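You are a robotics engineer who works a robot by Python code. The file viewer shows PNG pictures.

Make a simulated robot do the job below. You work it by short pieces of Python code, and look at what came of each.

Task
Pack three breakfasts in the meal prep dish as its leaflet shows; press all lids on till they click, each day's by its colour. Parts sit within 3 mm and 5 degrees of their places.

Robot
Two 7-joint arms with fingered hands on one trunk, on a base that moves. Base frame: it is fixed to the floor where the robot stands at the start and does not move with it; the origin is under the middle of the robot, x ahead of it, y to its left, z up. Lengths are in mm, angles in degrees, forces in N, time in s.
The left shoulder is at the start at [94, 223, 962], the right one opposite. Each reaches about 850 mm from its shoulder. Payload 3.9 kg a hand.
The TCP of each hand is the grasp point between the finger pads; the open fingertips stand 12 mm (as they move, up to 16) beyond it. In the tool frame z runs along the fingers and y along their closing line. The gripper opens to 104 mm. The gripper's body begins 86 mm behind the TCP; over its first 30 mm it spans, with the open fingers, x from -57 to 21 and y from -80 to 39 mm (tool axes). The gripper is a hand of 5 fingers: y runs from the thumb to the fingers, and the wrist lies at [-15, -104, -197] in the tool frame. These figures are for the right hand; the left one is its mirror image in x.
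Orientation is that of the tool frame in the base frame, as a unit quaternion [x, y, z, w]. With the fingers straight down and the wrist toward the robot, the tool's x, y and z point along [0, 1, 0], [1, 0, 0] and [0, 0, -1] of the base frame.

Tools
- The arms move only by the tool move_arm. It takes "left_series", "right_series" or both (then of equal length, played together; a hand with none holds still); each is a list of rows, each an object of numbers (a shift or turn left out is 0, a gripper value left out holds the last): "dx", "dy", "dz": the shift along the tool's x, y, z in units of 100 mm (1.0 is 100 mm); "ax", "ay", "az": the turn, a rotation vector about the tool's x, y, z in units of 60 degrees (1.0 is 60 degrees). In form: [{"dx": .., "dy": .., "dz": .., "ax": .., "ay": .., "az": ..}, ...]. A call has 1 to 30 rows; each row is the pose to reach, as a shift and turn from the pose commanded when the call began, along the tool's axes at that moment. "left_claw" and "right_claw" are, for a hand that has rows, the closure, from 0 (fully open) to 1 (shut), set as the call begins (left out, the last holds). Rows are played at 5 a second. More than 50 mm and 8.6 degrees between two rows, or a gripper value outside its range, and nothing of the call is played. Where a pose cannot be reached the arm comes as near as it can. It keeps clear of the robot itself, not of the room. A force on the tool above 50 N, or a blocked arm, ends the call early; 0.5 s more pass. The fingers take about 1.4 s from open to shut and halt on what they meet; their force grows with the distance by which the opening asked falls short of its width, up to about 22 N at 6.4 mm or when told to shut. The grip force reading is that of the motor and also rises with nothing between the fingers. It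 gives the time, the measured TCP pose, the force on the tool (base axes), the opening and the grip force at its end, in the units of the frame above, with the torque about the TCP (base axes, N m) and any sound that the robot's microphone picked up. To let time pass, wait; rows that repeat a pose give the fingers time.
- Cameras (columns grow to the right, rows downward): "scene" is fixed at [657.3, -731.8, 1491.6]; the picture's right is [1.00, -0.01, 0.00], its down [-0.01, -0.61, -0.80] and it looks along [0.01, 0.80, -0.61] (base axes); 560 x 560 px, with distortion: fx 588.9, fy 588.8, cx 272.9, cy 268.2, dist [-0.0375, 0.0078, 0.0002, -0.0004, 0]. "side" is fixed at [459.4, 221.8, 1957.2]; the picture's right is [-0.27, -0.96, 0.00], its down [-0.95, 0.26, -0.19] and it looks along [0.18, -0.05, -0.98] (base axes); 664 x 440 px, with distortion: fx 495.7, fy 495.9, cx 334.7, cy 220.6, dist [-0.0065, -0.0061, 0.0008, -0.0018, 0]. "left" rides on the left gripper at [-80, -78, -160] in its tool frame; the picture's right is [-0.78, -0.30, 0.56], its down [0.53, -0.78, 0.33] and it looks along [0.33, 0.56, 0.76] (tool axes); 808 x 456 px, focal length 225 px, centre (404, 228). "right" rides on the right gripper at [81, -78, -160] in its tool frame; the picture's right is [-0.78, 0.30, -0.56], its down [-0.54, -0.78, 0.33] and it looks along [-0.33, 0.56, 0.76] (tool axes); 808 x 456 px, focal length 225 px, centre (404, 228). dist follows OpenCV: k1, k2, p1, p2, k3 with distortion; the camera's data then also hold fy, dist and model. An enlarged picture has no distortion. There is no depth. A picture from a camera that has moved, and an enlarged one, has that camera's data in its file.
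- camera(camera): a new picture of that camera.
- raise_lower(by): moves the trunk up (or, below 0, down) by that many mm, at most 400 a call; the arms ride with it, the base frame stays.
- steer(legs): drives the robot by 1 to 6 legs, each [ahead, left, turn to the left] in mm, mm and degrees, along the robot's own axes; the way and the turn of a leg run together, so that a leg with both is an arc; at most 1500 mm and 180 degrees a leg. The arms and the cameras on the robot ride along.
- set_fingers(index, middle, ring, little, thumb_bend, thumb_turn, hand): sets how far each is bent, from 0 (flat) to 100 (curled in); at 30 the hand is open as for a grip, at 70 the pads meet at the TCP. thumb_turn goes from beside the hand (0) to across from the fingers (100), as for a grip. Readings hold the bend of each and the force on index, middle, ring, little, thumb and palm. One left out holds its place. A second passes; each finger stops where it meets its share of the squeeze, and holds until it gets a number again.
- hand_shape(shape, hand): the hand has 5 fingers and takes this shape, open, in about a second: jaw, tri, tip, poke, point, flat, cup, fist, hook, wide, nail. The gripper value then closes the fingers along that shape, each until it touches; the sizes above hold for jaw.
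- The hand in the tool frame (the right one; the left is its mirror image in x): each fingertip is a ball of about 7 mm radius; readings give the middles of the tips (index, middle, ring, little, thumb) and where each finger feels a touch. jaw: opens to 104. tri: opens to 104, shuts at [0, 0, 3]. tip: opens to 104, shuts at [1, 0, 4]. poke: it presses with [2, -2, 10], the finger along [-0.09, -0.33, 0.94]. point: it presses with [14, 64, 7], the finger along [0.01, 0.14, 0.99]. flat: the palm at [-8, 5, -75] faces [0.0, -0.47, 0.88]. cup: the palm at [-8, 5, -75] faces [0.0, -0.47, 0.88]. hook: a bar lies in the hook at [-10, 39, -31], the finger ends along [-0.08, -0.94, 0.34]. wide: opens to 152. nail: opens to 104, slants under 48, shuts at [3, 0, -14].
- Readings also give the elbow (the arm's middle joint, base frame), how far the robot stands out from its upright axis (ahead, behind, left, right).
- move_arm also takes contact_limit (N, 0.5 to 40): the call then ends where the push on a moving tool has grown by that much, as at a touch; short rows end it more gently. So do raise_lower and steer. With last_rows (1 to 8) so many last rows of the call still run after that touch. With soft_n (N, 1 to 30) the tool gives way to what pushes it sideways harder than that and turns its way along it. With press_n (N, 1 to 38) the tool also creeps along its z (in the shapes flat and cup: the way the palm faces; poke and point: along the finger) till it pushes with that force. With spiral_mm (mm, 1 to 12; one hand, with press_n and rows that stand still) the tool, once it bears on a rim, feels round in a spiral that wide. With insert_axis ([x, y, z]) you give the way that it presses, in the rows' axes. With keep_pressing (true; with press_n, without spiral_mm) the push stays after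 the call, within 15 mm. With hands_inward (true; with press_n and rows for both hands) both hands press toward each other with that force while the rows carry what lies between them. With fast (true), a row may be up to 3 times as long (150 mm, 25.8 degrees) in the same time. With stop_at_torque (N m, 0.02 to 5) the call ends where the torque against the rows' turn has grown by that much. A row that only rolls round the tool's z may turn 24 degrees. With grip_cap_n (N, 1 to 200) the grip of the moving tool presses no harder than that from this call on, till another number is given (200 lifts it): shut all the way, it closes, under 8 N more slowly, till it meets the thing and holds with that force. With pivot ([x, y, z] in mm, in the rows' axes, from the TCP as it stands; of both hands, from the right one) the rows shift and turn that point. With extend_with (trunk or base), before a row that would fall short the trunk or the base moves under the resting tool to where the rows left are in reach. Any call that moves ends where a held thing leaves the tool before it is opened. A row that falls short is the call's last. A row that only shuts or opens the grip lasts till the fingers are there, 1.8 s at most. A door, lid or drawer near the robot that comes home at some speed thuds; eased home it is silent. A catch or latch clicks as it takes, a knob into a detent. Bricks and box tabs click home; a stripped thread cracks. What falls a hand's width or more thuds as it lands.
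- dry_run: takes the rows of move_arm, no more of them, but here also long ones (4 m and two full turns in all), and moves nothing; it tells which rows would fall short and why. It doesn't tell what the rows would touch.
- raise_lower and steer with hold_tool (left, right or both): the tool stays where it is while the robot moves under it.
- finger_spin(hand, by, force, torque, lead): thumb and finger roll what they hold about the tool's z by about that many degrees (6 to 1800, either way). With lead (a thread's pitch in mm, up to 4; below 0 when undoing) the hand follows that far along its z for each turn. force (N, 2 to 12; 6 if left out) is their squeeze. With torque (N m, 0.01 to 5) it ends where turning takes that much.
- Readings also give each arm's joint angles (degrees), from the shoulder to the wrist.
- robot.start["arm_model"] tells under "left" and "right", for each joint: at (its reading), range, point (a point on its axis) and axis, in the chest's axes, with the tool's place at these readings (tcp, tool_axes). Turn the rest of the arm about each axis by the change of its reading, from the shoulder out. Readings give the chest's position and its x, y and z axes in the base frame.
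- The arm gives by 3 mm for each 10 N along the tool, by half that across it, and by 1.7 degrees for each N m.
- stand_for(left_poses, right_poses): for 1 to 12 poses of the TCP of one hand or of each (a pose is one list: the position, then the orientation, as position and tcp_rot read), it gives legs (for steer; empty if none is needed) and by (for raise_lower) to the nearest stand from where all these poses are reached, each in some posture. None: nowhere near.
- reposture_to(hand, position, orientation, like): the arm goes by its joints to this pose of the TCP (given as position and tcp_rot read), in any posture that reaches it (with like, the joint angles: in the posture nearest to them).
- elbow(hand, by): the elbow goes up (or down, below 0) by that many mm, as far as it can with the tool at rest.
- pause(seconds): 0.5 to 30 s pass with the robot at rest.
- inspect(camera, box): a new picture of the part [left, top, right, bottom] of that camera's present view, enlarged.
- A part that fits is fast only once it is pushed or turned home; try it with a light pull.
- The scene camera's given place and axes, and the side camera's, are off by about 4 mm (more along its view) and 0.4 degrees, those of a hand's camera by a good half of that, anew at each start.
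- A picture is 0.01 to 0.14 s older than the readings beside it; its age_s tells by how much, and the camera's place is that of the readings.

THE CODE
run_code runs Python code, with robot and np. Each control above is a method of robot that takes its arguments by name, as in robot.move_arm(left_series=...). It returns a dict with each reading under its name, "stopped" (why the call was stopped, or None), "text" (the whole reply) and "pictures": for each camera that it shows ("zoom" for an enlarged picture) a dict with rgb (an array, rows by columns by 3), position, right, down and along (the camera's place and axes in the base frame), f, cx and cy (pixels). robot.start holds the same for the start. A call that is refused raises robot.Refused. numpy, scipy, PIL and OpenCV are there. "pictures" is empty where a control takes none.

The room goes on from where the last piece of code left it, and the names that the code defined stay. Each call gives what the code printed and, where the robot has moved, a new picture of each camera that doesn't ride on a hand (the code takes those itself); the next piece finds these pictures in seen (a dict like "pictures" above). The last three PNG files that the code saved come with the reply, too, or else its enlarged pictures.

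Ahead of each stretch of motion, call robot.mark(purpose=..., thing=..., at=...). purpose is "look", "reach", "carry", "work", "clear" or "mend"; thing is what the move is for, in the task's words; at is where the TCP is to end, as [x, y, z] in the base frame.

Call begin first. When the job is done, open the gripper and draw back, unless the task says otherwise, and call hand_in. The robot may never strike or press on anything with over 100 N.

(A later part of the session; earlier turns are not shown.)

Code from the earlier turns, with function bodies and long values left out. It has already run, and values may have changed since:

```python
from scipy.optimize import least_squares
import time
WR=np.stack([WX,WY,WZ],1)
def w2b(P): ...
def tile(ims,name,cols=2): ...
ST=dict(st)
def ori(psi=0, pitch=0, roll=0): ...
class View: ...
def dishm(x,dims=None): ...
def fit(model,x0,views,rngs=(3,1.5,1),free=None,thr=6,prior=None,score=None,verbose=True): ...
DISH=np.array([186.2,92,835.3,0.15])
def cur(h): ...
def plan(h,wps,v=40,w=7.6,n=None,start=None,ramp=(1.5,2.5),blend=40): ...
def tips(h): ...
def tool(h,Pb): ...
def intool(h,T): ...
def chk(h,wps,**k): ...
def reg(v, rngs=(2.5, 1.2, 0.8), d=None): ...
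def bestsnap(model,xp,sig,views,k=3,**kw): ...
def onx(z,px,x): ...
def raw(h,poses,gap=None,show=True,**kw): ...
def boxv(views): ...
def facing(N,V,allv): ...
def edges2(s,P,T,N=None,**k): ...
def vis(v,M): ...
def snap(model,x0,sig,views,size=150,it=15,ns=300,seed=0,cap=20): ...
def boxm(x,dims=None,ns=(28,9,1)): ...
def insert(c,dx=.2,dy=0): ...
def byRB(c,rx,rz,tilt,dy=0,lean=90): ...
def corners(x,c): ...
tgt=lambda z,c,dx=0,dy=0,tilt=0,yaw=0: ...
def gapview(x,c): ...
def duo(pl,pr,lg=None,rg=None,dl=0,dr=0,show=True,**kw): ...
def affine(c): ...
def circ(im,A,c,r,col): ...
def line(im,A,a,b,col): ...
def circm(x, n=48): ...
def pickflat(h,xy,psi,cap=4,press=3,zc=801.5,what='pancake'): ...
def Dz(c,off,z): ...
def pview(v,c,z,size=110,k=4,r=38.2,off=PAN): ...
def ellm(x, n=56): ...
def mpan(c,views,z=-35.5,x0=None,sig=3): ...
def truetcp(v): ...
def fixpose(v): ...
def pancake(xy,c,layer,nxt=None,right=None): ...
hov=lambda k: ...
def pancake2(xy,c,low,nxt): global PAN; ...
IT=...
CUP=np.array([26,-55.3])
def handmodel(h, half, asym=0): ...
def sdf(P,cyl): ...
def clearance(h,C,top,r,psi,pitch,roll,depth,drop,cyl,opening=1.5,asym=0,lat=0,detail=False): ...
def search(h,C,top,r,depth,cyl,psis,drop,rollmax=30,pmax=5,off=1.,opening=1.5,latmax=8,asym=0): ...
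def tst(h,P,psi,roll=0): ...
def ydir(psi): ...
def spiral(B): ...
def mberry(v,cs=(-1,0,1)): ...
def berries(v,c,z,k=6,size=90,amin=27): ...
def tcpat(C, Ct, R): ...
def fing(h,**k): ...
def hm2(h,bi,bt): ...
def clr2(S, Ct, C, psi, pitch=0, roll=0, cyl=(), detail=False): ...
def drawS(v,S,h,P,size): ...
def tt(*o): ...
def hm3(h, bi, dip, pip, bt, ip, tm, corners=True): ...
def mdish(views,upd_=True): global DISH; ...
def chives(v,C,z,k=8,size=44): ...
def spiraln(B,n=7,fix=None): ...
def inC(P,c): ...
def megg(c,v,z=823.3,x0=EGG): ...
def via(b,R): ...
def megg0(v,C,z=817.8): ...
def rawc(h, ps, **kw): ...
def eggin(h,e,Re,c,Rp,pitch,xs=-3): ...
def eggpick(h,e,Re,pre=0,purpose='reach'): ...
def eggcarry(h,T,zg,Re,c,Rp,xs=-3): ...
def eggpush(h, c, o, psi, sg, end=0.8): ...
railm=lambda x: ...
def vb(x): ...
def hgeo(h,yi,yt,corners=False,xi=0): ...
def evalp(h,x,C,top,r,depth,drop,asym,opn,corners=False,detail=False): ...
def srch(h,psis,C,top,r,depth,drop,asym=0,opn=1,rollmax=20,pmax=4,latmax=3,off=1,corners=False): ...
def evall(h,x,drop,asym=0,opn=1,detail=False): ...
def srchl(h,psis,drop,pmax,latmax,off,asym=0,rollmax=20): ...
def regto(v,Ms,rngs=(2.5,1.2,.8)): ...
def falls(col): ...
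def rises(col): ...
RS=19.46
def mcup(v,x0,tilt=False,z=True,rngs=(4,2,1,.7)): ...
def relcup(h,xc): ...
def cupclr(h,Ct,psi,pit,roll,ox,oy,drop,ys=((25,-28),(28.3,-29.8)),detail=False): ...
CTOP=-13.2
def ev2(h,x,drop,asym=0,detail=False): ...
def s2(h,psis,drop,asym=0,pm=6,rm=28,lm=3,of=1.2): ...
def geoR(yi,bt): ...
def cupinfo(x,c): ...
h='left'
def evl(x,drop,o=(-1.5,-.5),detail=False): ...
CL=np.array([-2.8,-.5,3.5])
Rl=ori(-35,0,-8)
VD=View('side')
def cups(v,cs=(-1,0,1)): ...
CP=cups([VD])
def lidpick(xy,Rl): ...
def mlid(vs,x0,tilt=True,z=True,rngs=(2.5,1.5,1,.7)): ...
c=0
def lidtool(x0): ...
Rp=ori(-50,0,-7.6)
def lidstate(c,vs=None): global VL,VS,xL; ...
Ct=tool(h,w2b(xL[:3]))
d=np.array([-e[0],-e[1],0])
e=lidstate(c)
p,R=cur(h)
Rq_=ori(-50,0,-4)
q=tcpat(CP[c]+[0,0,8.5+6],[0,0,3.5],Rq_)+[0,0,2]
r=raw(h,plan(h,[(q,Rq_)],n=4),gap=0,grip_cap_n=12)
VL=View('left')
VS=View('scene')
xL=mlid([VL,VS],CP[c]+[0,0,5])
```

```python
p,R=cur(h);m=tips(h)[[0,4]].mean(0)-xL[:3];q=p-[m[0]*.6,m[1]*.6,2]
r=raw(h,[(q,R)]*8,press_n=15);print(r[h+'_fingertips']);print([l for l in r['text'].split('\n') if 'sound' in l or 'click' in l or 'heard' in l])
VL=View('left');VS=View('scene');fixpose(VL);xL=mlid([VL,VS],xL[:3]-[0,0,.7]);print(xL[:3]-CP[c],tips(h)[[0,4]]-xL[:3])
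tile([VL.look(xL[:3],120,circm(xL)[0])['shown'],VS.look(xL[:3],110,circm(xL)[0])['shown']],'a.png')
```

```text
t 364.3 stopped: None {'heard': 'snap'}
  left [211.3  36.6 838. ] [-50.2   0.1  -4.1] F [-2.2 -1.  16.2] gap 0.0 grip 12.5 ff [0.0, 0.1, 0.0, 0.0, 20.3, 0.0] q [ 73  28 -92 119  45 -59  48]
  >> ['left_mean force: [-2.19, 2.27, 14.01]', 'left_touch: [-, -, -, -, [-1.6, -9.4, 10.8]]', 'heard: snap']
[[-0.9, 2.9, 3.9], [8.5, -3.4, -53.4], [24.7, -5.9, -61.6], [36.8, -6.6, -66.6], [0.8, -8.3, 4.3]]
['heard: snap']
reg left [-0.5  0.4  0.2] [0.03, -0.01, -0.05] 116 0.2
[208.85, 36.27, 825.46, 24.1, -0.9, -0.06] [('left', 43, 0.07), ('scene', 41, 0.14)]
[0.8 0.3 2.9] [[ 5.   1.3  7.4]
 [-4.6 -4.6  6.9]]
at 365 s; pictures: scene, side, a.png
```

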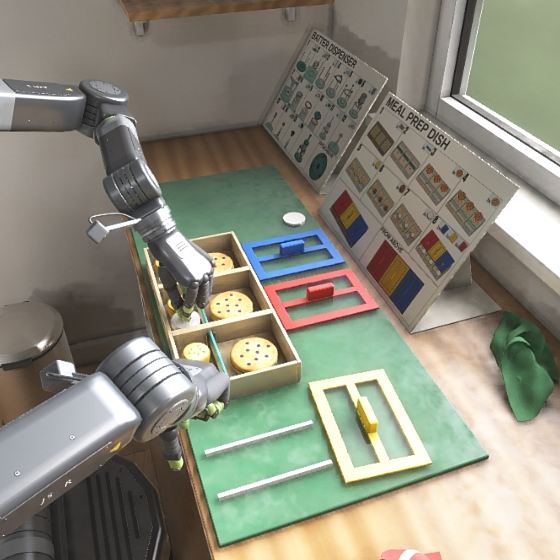

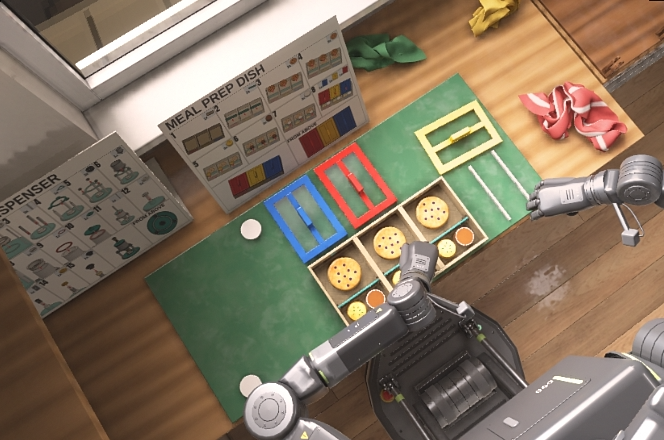

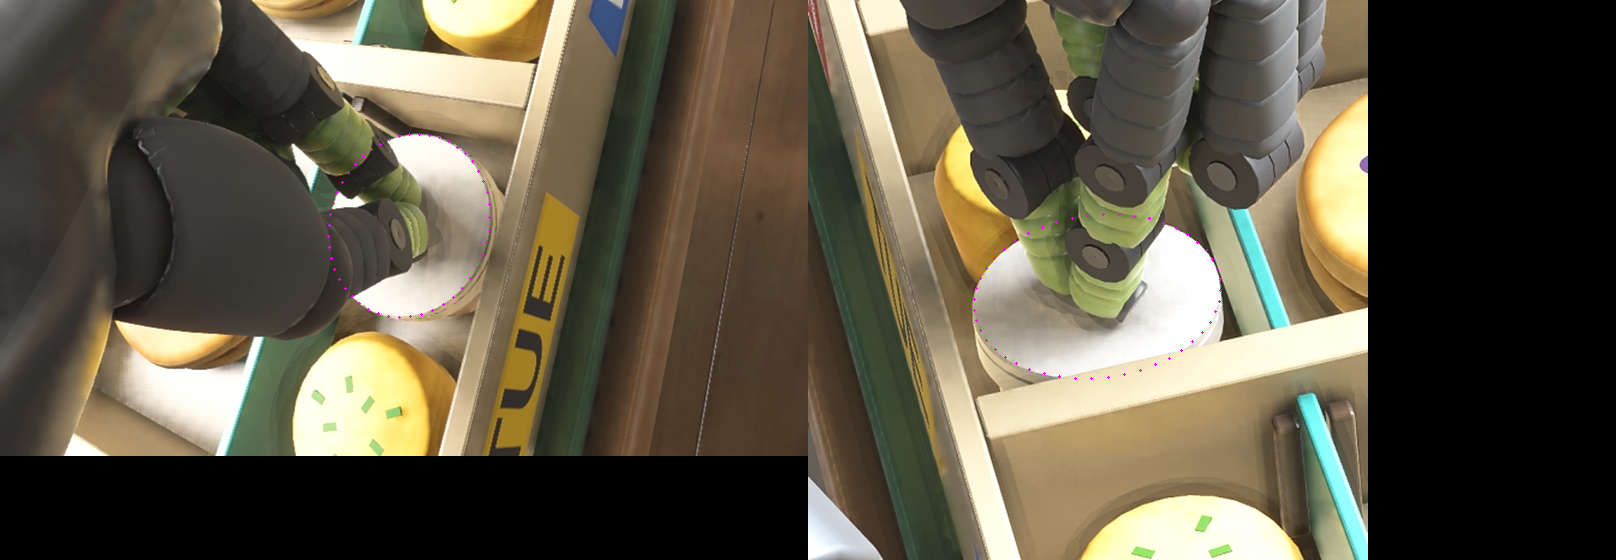

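```python
def tolid(k,psi=-35):
    global Rl,xL,VL,VS,VD
    Rl=ori(psi,0,-7);L=IT[k];p,R=cur(h);Tl=tcpat([L[0],L[1],797.3],CL,Rl);u=(p-Tl)[:2];u=u/np.linalg.norm(u)
    robot.mark(purpose='reach',thing='white cup lid',at=list(w2b(Tl)))
    r=raw(h,[(p+[0,0,z],R) for z in(5,12,22)],show=False);p=p+[0,0,17];ST[h+'_position']=list(w2b(p))
    w=[(p+[0,0,16],R,12),(Tl+[*(u*45),70],Rl,40),(Tl+[0,0,16],Rl)];chk(h,w)
    raw(h,plan(h,w,ramp=(2,3.5)),gap=60)
    time.sleep(.6);VL=View('left');VD=View('side');VS=View('scene');mdish([VD,VS])
    regto(VL,[dishm(DISH)],rngs=(2.5,1.2,.8));xL,_=fit(circm,np.r_[L[:4]],[VL],rngs=(3,1.5,.8),free=[0,1,3]);print(cur(h)[0]-Tl)
tolid('l1')
CP.update(cups([VD],(-1,1)))
x=mlid([VD,VS],CP[0]+[.8,.3,2.9]);print('TUE lid',inC(x[:3],0)-[*CUP,CTOP]);megg(0,VD)
tile([VL.look(xL[:3],90,circm(xL)[0])['shown'],VD.look(Dz(0,CUP,-10),330),VS.look(x[:3],90,circm(x)[0])['shown']],'a.png')
```

```text
left [(120, 24), (118, 26), (115, 29), (111, 33), (106, 38), (101, 43), (95, 49), (89, 55), (81, 63), (73, 63), (62, 60), (51, 49), (43, 41), (39, 38)] [ 74  28 -73  40  99 -53 -34] elbow [-189.3  -23.7 1058.7]
t 370.4 stopped: None {}
  left [-66.4 339.4 815.1] [-35.4   0.1  -6.9] F [-0.1  0.1  0.5] gap 59.0 grip 0.1 ff [0.0, 0.1, 0.0, 0.0, 0.0, 0.0] q [ 74  29 -74  40 100 -52 -34]
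[183.96, 90.97, 835.8, 0.02] [('side', 208, 0.1), ('scene', 199, 0.1)]
dish moved by [0.04, 0.02, 0.0, 0.01]
reg left [-0.   0.1 -0. ] [0.0, -0.0, 0.0] 5 0.0
[-63.61, 334.65, 798.7, 24.0] [('left', 48, 0.15)]
[ 1.7  2.2 13.3]
cup -1 [-1.5, -0.63]
cup 1 [-1.25, 0.11]
[208.72, 36.54, 825.34, 24.1, -0.96, -0.11] [('side', 46, 0.09), ('scene', 41, 0.08)]
TUE lid [-1.3  0.9  2.7]
egg 0 side 7 [-0.23, 0.06] rms 0.17
at 370 s; pictures: scene, side, a.png
```

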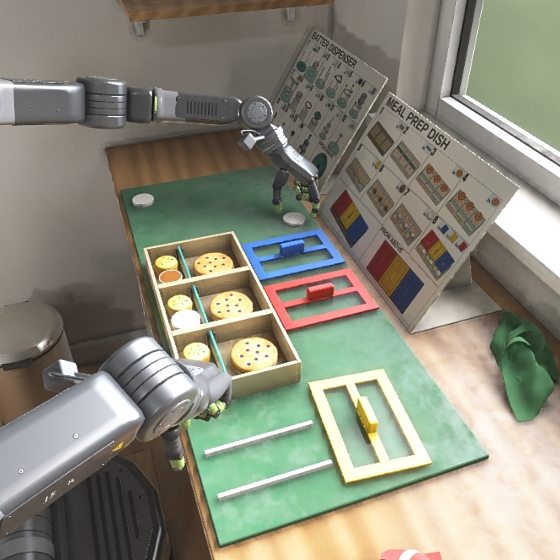

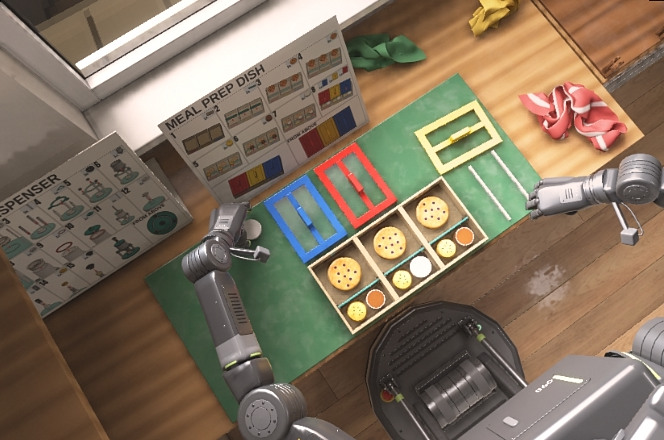

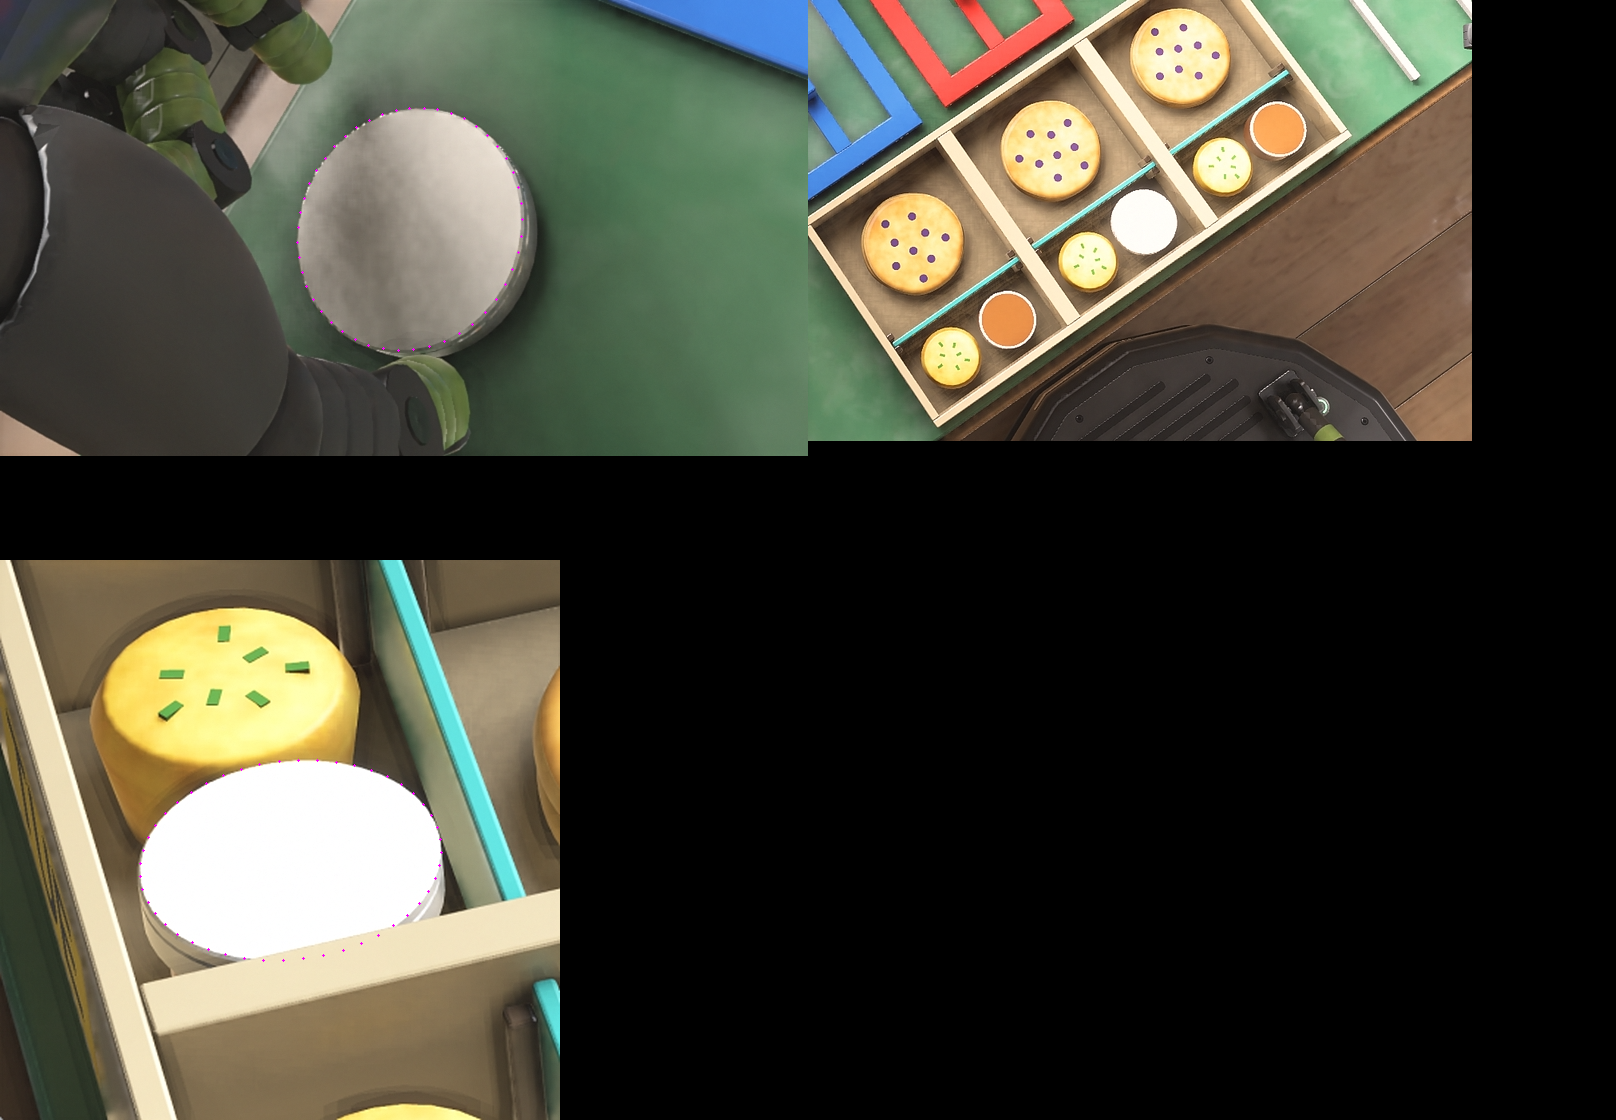

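```python
r=lidpick(xL,Rl)
time.sleep(.2);VL=View('left');VS=View('scene')
xs_=mlid([VS],IT['l1'][:3],tilt=False,z=False);regto(VL,[circm(xs_[:4])],rngs=(3,1.5,.8));xL=mlid([VL,VS],xs_[:3]);relcup(h,xL)
tile([VL.look(xL[:3],100,circm(xL)[0])['shown'],VS.look(xL[:3],100,circm(xL)[0])['shown']],'a.png')
```

```text
>> ['left_mean force: [0.11, 0.24, 2.08]', 'left_touch: [-, -, -, -, [6.2, -41.4, 10.8]]']
on the mat at [0.4 0.  0.6] [0.11, 0.24, 2.08]
t 374.0 stopped: None {}
  left [-65.5 336.6 801.1] [-34.8  -0.1  -7. ] F [ 0.1 -0.8  2.3] gap 43.6 grip 3.0 ff [3.8, 0.0, 0.1, 0.0, 4.1, 0.1] q [ 72  29 -74  40 100 -50 -34]
  >> ['left_mean force: [-0.73, 0.05, 2.27]', 'left_touch: [[-1.0, 22.7, 6.2], -, -, -, [1.8, -29.6, 5.0]]']
[[-0.1, 25.4, 4.0], [9.4, -4.3, -51.0], [24.5, -7.3, -59.6], [36.1, -8.2, -65.0], [-0.3, -32.7, 3.4]]
[-66.77, 333.58, 798.7, 24.1, 0.0, 0.0] [('scene', 46, 0.23)]
reg left [-0.3  0.8 -0.4] [0.01, -0.02, 0.01] 46 0.15
[-66.63, 333.44, 798.78, 24.1, 0.08, 0.85] [('left', 46, 0.13), ('scene', 46, 0.02)]
cup in tool [-2.6 -1.7  3. ] ball depths [1.3 0.6] mid offset [-2.9 -0.3]
at 374 s; pictures: scene, side, a.png
```

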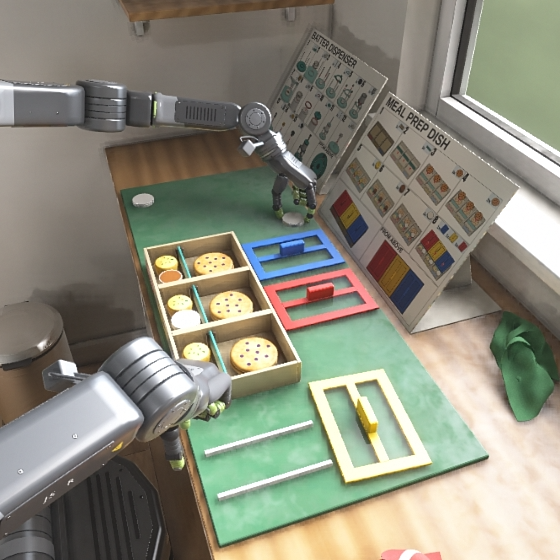

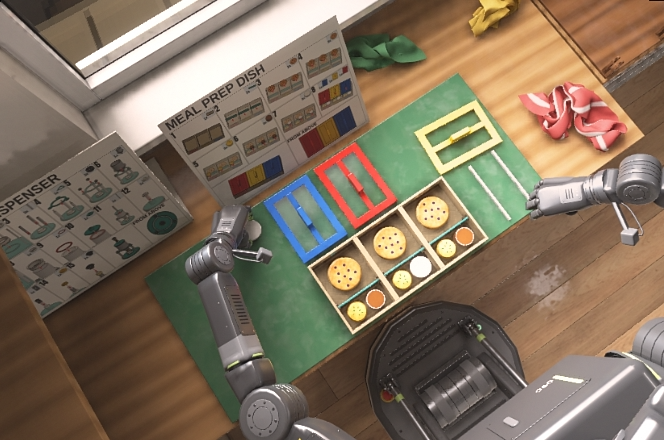

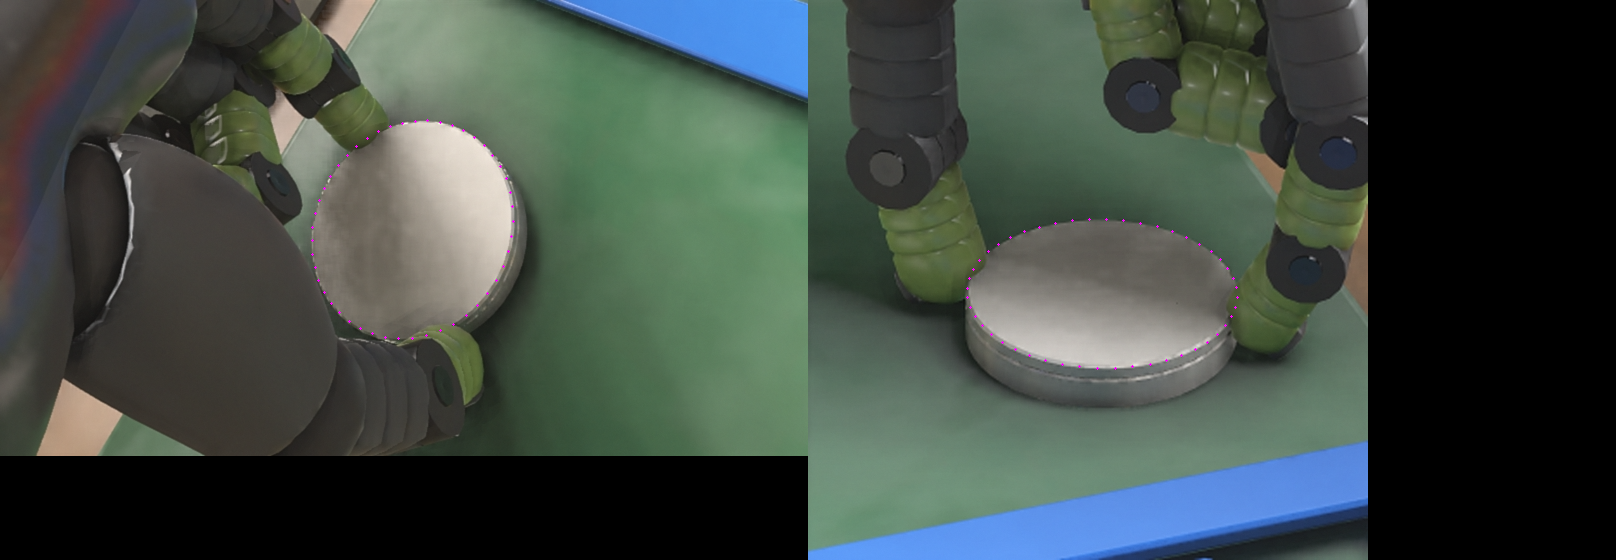

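```python
def lidcarry(c,two=True):
    global Ct,Rp
    Ct=np.array([-2.7,-1.5,3.0]);Rp=ori(-50,0,-7);p,R=cur(h)
    robot.mark(purpose='carry',thing='white lid onto its cup',at=list(w2b(CP[c]+[0,0,9])))
    Th=tcpat(CP[c]+[0,0,8.5+13],Ct,Rp);u=(Th-p)[:2];u=u/np.linalg.norm(u)
    w=[(p+[0,0,14],R,3),(p+[*(u*14),66],R,28),(Th+[0,0,22],Rp,14),(Th,Rp)];chk(h,w)
    r=raw(h,plan(h,w,v=36,ramp=(3.5,4)),gap=0,grip_cap_n=2.3);assert not r['stopped']
    time.sleep(.2);e=lidstate(c,None if two else 1);relcup(h,xL);return e
c=1;e=lidcarry(c,False)
tile([VL.look(xL[:3],120,circm(xL)[0])['shown'],View('side').look(xL[:3],110,circm(xL)[0])['shown'],VS.look(xL[:3],110,circm(xL)[0])['shown']],'a.png')
```

```text
left [(40, 38), (48, 46), (58, 57), (68, 60), (75, 60), (81, 60), (87, 57), (92, 52), (95, 48), (99, 45), (101, 43), (103, 41), (104, 40), (104, 37), (103, 32), (102, 30), (102, 30)] [ 71   7 -88 102  46 -62  50] elbow [ -73.8   -1.1 1032.2]
t 378.6 stopped: None {}
  left [336.   38.  847.2] [-50.1   0.   -7.2] F [ 0.1  0.4 -0.6] gap 41.8 grip 2.0 ff [2.4, 0.0, 0.1, 0.1, 2.5, 0.0] q [ 74   7 -91 102  47 -61  53]
  >> ['left_touch: [[0.2, 20.6, 3.3], -, -, -, [0.0, -26.0, 3.0]]']
reg left [ 0.4 -0.6 -1.1] [-0.03, 0.03, -0.01] 60 0.19
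[336.22, 35.06, 844.33, 24.1, -1.11, 0.54] [('left', 45, 0.09)]
lid over cup [1.18, -0.78, 13.23]
cup in tool [-2.6 -1.9  2.7] ball depths [1.6 1.1] mid offset [-2.9  0.7]
at 379 s; pictures: scene, side, a.png
```

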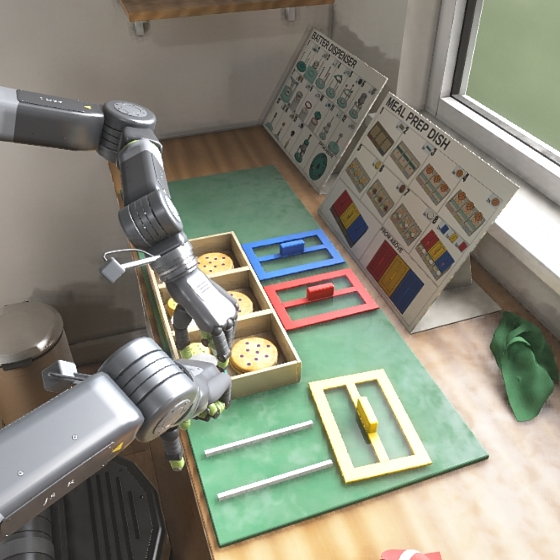

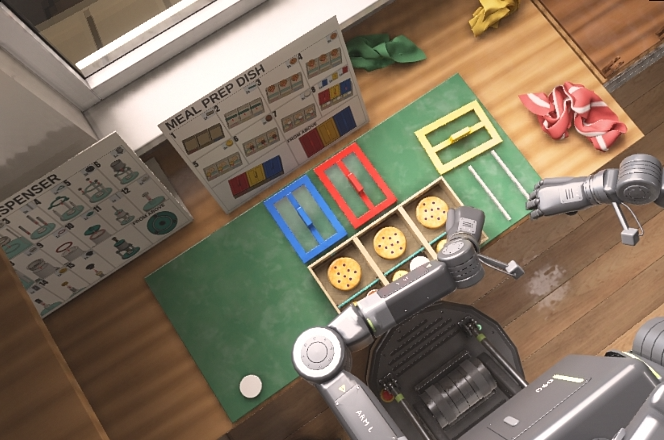

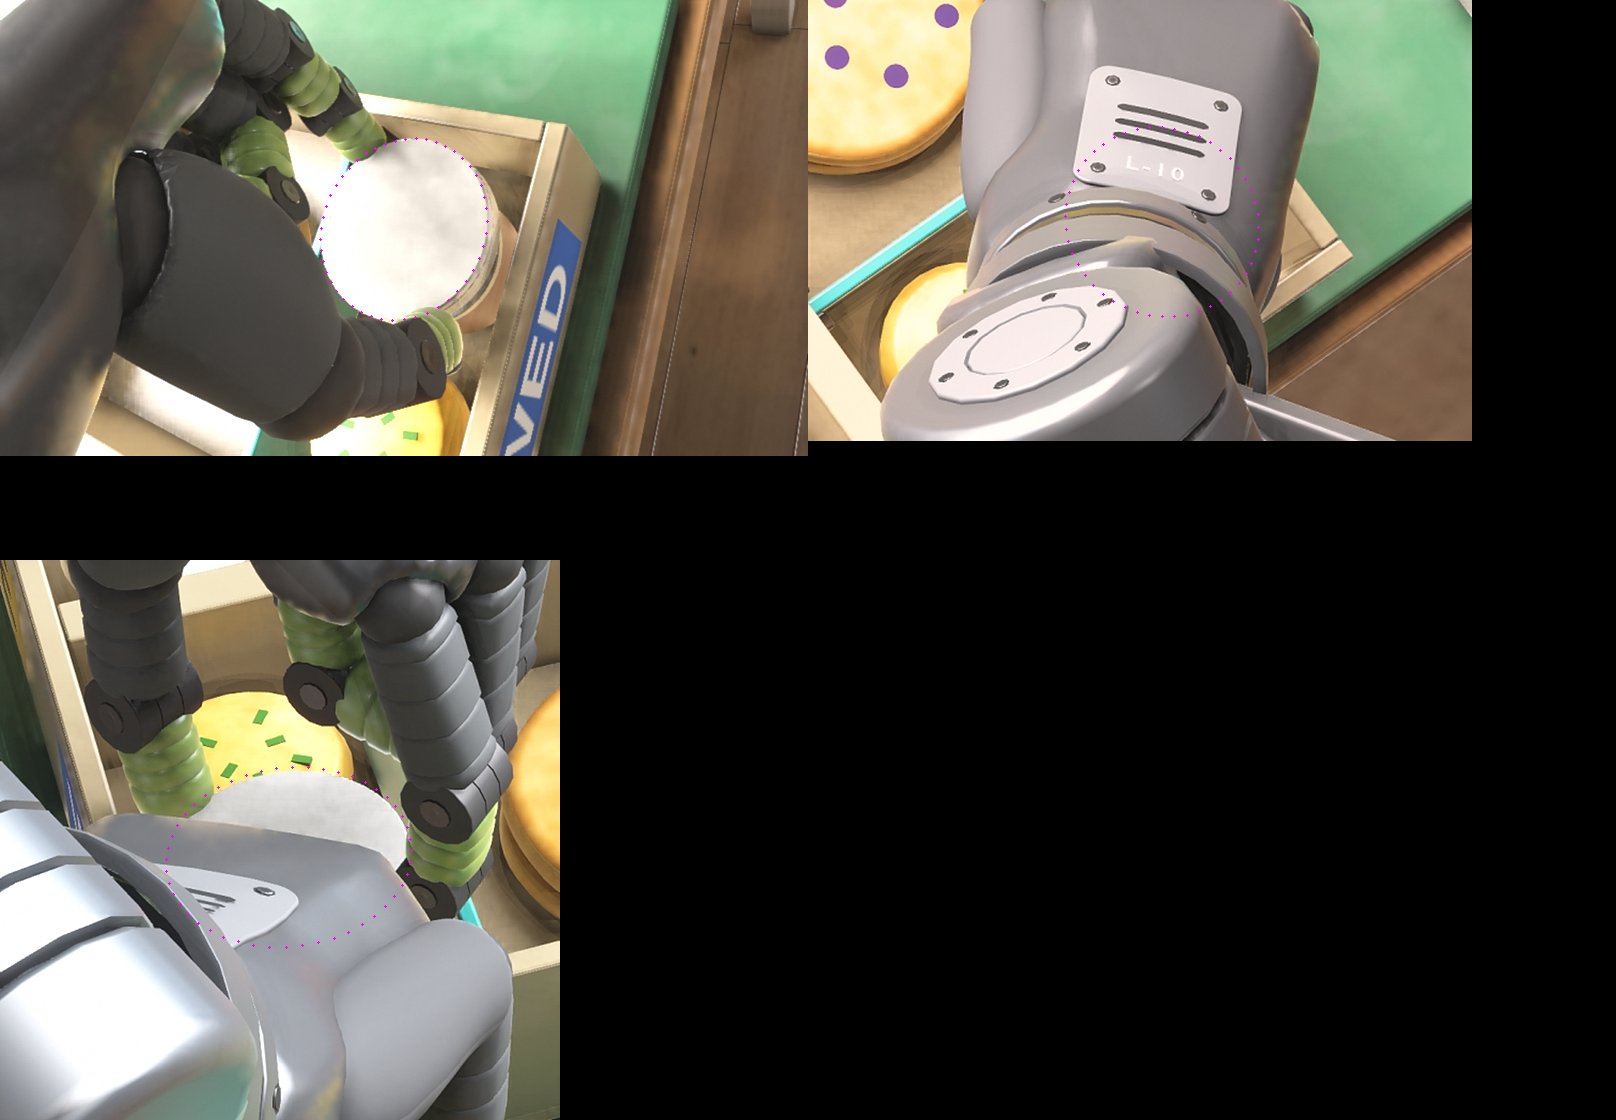

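```python
VR=View('right');reg(VR,rngs=(3.5,2.5,1.2,.8))
def arcm(a0,a1,n=24):
    def m(x):
        t=np.radians(np.linspace(a0,a1,n));P=np.c_[np.cos(t),np.sin(t),t*0]*x[3];return P+x[:3],np.c_[-np.sin(t),np.cos(t),t*0]
    return m
xa,_=fit(circm,np.r_[xL[:3],24.1],[VL,VR],rngs=(2.5,1.5,.8),free=[0,1,2]);print(xa[:3]-CP[c]-[0,0,8.5])
xb_,_=fit(arcm(110,190),xa,[VS],rngs=(2,1,.8),free=[2]);
tile([VR.look(xa[:3],130,circm(xa)[0])['shown'],VS.look(xa[:3],110,circm(xa)[0])['shown'],VL.look(xa[:3],200,dishm(DISH)[0])['shown']],'a.png')
```

```text
reg right [0.2 0.4 0.2] [0.06, 0.01, -0.07] 112 0.19
[336.22, 35.29, 843.96, 24.1] [('left', 46, 0.15), ('right', 24, 0.5)]
[ 1.2 -0.6 12.9]
[336.22, 35.29, 843.11, 24.1] [('scene', 24, 0.19)]
at 379 s; pictures: a.png
```

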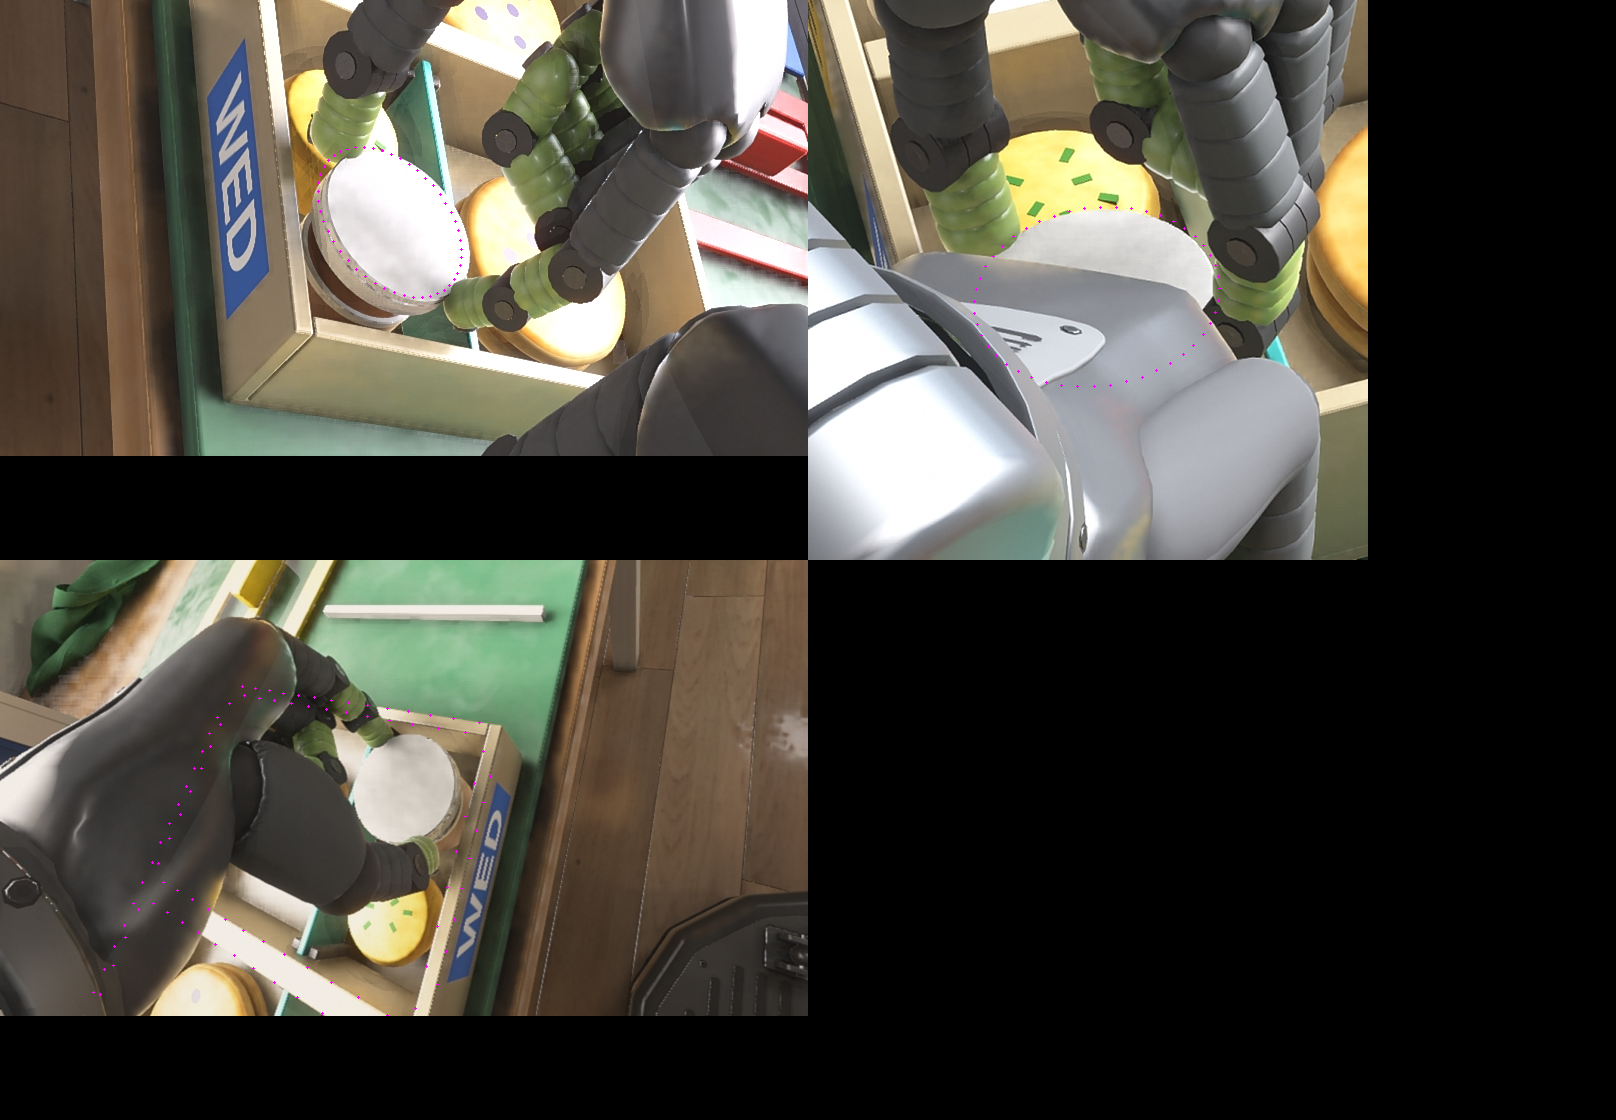

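```python
def reg2(v,Ms=None,span=3,quiet=False):
    Ms=Ms or [dishm(DISH)];P=np.concatenate([m[0] for m in Ms]);T=np.concatenate([m[1] for m in Ms]);b=v.cp();out=[]
    for i in(-span,0,span):
      for j in(-span,0,span):
        v.d=np.r_[i*b['right']+j*b['down'],0,0,0]
        for rg in(2,1.2,.8):
            e=v.edges(P,T,rng=rg)
            def f(y):
                v.d=y;q=v.resid(P,e)/.25;return np.r_[q/np.sqrt(1+q*q/2)*.5,y[:3]/2,y[3:]/.3]
            v.d=least_squares(f,v.d.copy()).x
        out.append((int((np.abs(v.resid(P,e))<.3).sum()),v.d.copy()))
    out.sort(key=lambda o:-o[0]);v.d=out[0][1]
    if not quiet: print('reg2',v.c,[(n,np.round(d[:3]@WR,1).tolist()) for n,d in out[:4]],np.round(v.d[3:],2).tolist())
    ST[v.c+'_position']=list(w2b(truetcp(v)))
reg2(VR);reg2(VL,span=2)
xa,_=fit(circm,np.r_[xL[:3],24.1],[VL,VR],rngs=(2.5,1.5,.8),free=[0,1,2]);print(xa[:3]-CP[c]-[0,0,8.5])
xb_,_=fit(arcm(110,190),xa,[VS],rngs=(2,1,.8),free=[2]);
tile([VR.look(xa[:3],130,np.r_[circm(xa)[0],dishm(DISH)[0],circm(np.r_[CP[1],RS])[0]])['shown'],VS.look(xa[:3],110,circm(xa)[0])['shown']],'a.png')
```

```text
reg2 right [(117, [0.7, -1.2, -0.0]), (99, [0.3, 2.3, 0.2]), (98, [0.3, 2.5, 0.2]), (97, [-1.6, -1.9, -0.9])] [0.08, 0.23, 0.12]
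reg2 left [(41, [0.2, -0.3, -1.3]), (40, [0.6, -0.7, -1.5]), (39, [0.5, -0.7, -1.5]), (38, [0.4, 2.3, -1.7])] [-0.19, 0.09, 0.16]
[336.15, 35.28, 843.68, 24.1] [('left', 46, 0.18), ('right', 42, 0.09)]
[ 1.1 -0.6 12.6]
[336.15, 35.28, 843.05, 24.1] [('scene', 24, 0.2)]
at 379 s; pictures: a.png
```

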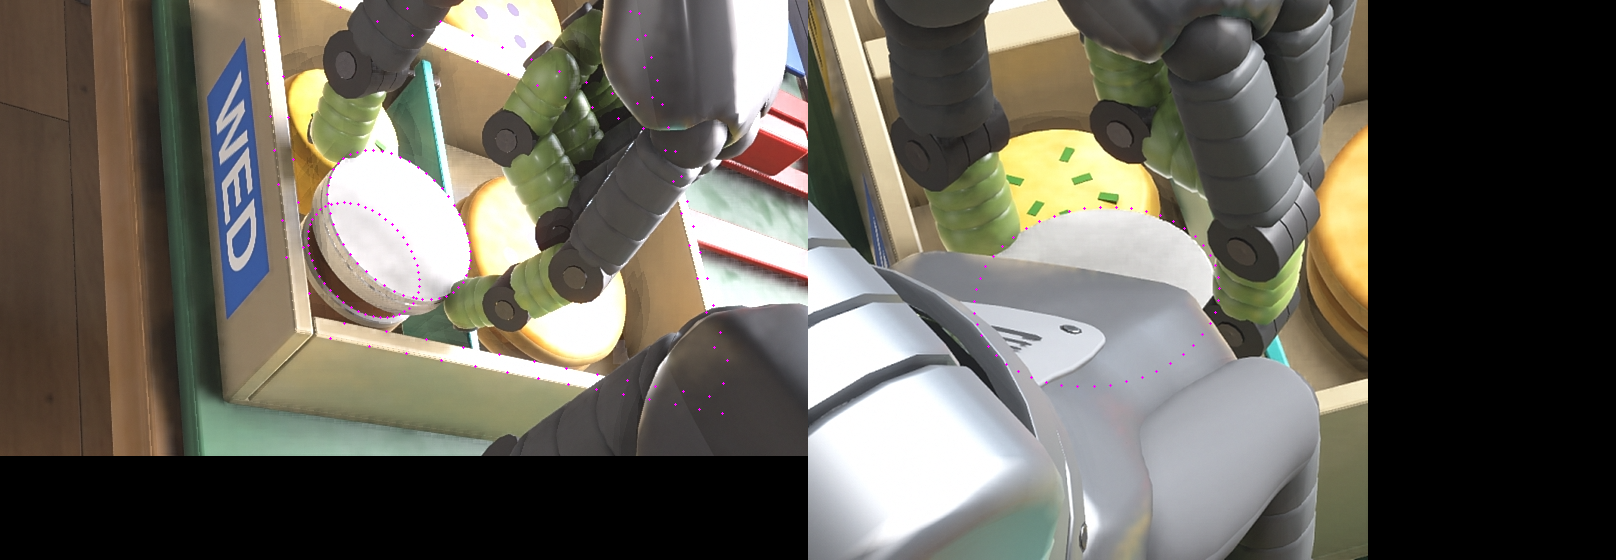

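```python
dR=VR.d.copy()
def lidstate2(c,x0):
    global VL,VR,VS,xL
    time.sleep(.35);VL=View('left');VR=View('right');VR.d=dR.copy();reg(VR,rngs=(1,.8));fixpose(VL)
    xL,_=fit(circm,np.r_[x0[:3],24.1],[VL,VR],rngs=(2.5,1.5,.8),free=[0,1,2]);e=xL[:3]-CP[c]-[0,0,8.5];print('lid over cup',np.round(e,2).tolist());return e
p,R=cur(h);d=np.array([-.3,.4,-11.2])
r=raw(h,plan(h,[(p+[d[0],d[1],-4],R,1),(p+d,R)],v=4,ramp=(1,1.5)),contact_limit=2.5)
e=lidstate2(c,CP[c]+[0,0,9.7])
tile([VL.look(xL[:3],120,circm(xL)[0])['shown'],VR.look(xL[:3],100,circm(xL)[0])['shown']],'a.png')
```

```text
t 380.0 stopped: None {}
  left [334.9  38.4 835.6] [-50.1   0.   -7.2] F [ 0.3  0.4 -0.3] gap 43.0 grip 2.5 ff [2.5, 0.1, 0.0, 0.0, 2.5, 0.0] q [ 72   7 -92 102  45 -60  53]
  >> ['left_touch: [[-0.8, 21.2, 3.5], -, -, -, [-0.1, -25.8, 3.6]]']
reg right [ 0.4 -1.4 -0.3] [0.08, 0.14, 0.09] 158 0.19
reg left [-0.1 -0.1  0.2] [0.01, -0.0, 0.0] 45 0.29
[334.41, 36.0, 831.17, 24.1] [('left', 46, 0.18), ('right', 44, 0.18)]
lid over cup [-0.62, 0.15, 0.08]
at 380 s; pictures: scene, side, a.png
```

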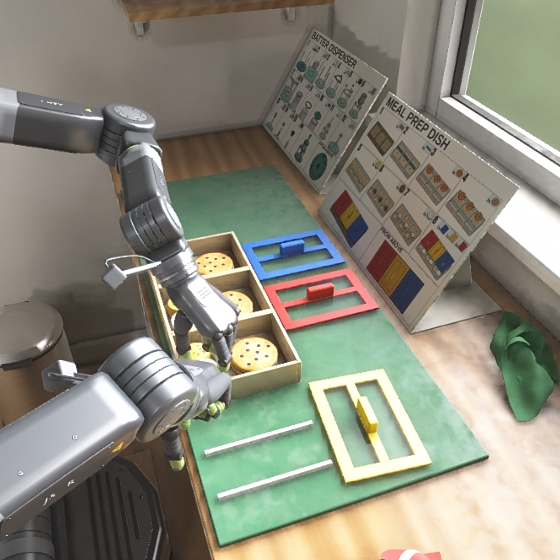

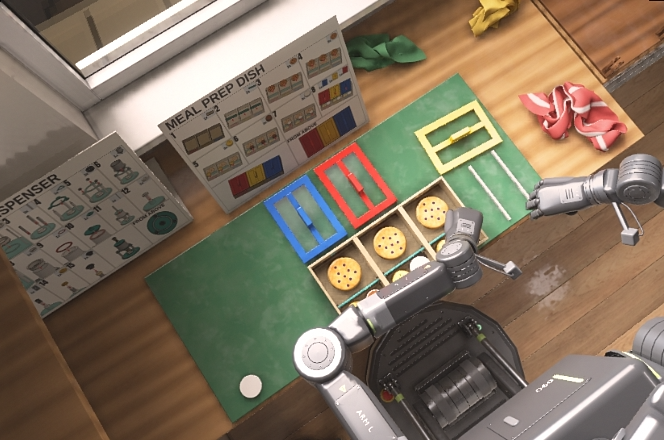

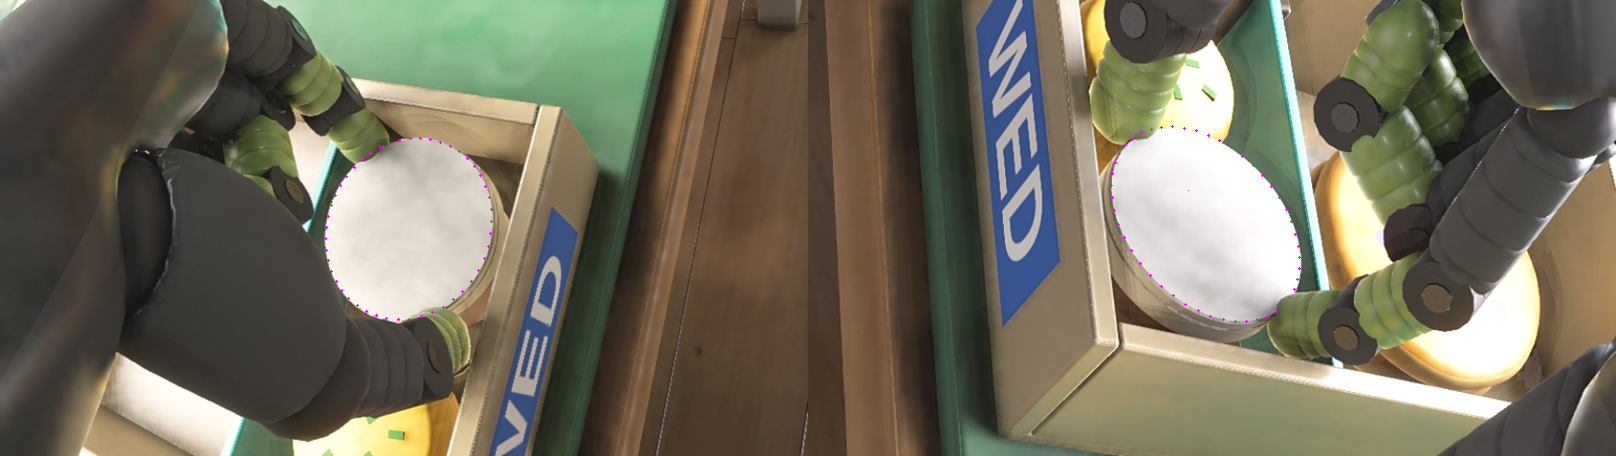

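```python
p,R=cur(h);d=np.array([.6,-.3,0])
r=raw(h,[(p+d-[0,0,z],R) for z in(.3,1.2,2.2,3.2,3.2)],contact_limit=2)
e=lidstate2(c,CP[c]+[0,0,5.7])
tile([VL.look(xL[:3],120,circm(xL)[0])['shown'],VR.look(xL[:3],100,circm(xL)[0])['shown']],'a.png')
```

```text
t 381.2 stopped: None {}
  left [335.   37.1 831.6] [-50.1   0.   -7.2] F [-1.3  0.4 -0.2] gap 43.0 grip 2.4 ff [2.7, 0.0, 0.0, 0.0, 2.6, 0.0] q [ 72   7 -92 101  45 -60  53]
  >> ['left_touch: [[-0.2, 22.3, 4.0], -, -, -, [-0.2, -25.7, 3.7]]']
reg right [ 0.4 -1.5 -0.2] [0.07, 0.12, 0.1] 143 0.14
reg left [0.1 0.1 0. ] [-0.01, 0.0, 0.0] 53 0.14
[336.35, 34.48, 829.36, 24.1] [('left', 47, 0.37), ('right', 23, 0.36)]
lid over cup [1.32, -1.37, -1.73]
at 381 s; pictures: scene, side, a.png
```

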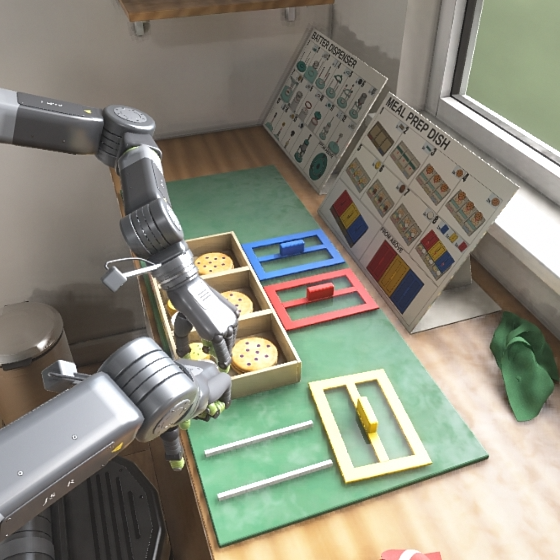

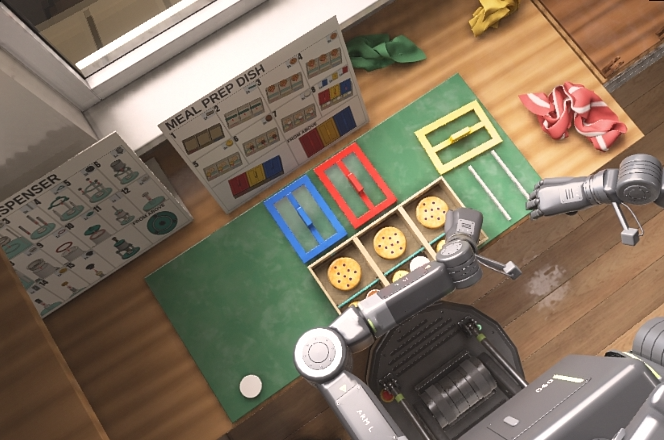

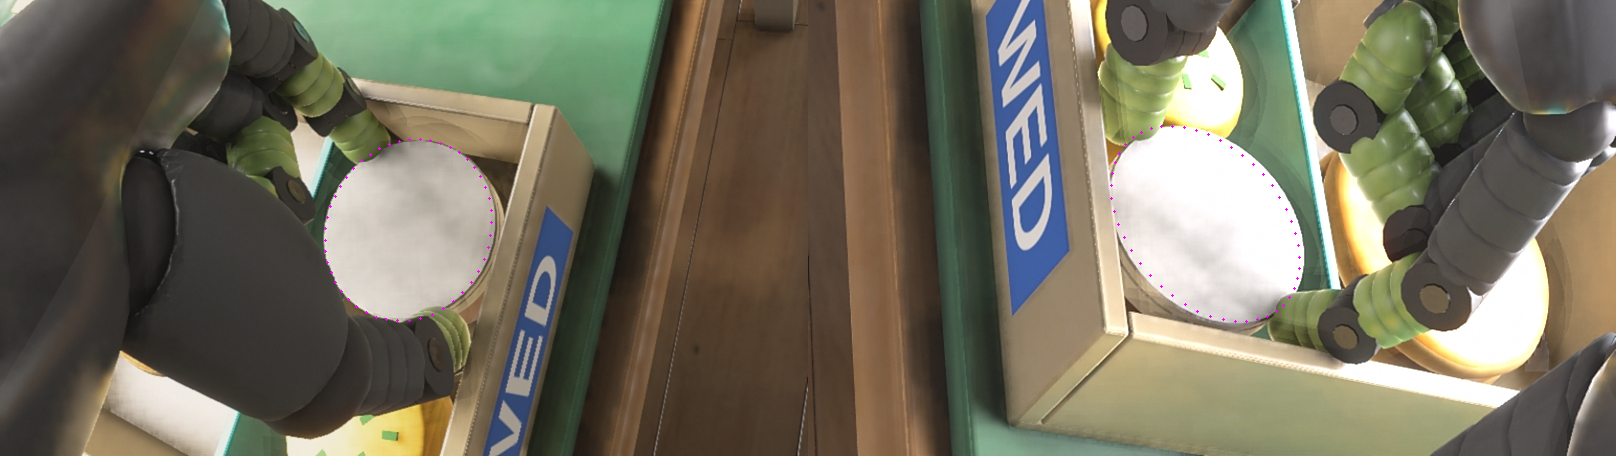

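```python
def lidfit2(x0):
    x=bestsnap(circm,np.r_[x0[:3],24.1,0,0],[1,1,1,0,4,4],[VL,VR],k=1,size=80,ns=250,it=14)
    x,_=fit(circm,x,[VL,VR],rngs=(1,.8),free=[0,1,2,4,5]);print('lid over cup',np.round(x[:3]-CP[c]-[0,0,8.5],2).tolist(),'tilt',np.round(x[4:6],1),'in tool',tool(h,w2b(x[:3])));return x
xL=lidfit2(xL)
tile([VL.look(xL[:3],80,circm(xL)[0])['shown'],VR.look(xL[:3],70,circm(xL)[0])['shown']],'a.png')
```

```text
[65]
[336.52, 34.19, 829.5, 24.1, 2.81, 2.54] [('left', 47, 0.11), ('right', 44, 0.19)]
lid over cup [1.49, -1.65, -1.6] tilt [2.8 2.5] in tool [-2.7 -2.1  2.4]
at 381 s; pictures: a.png
```

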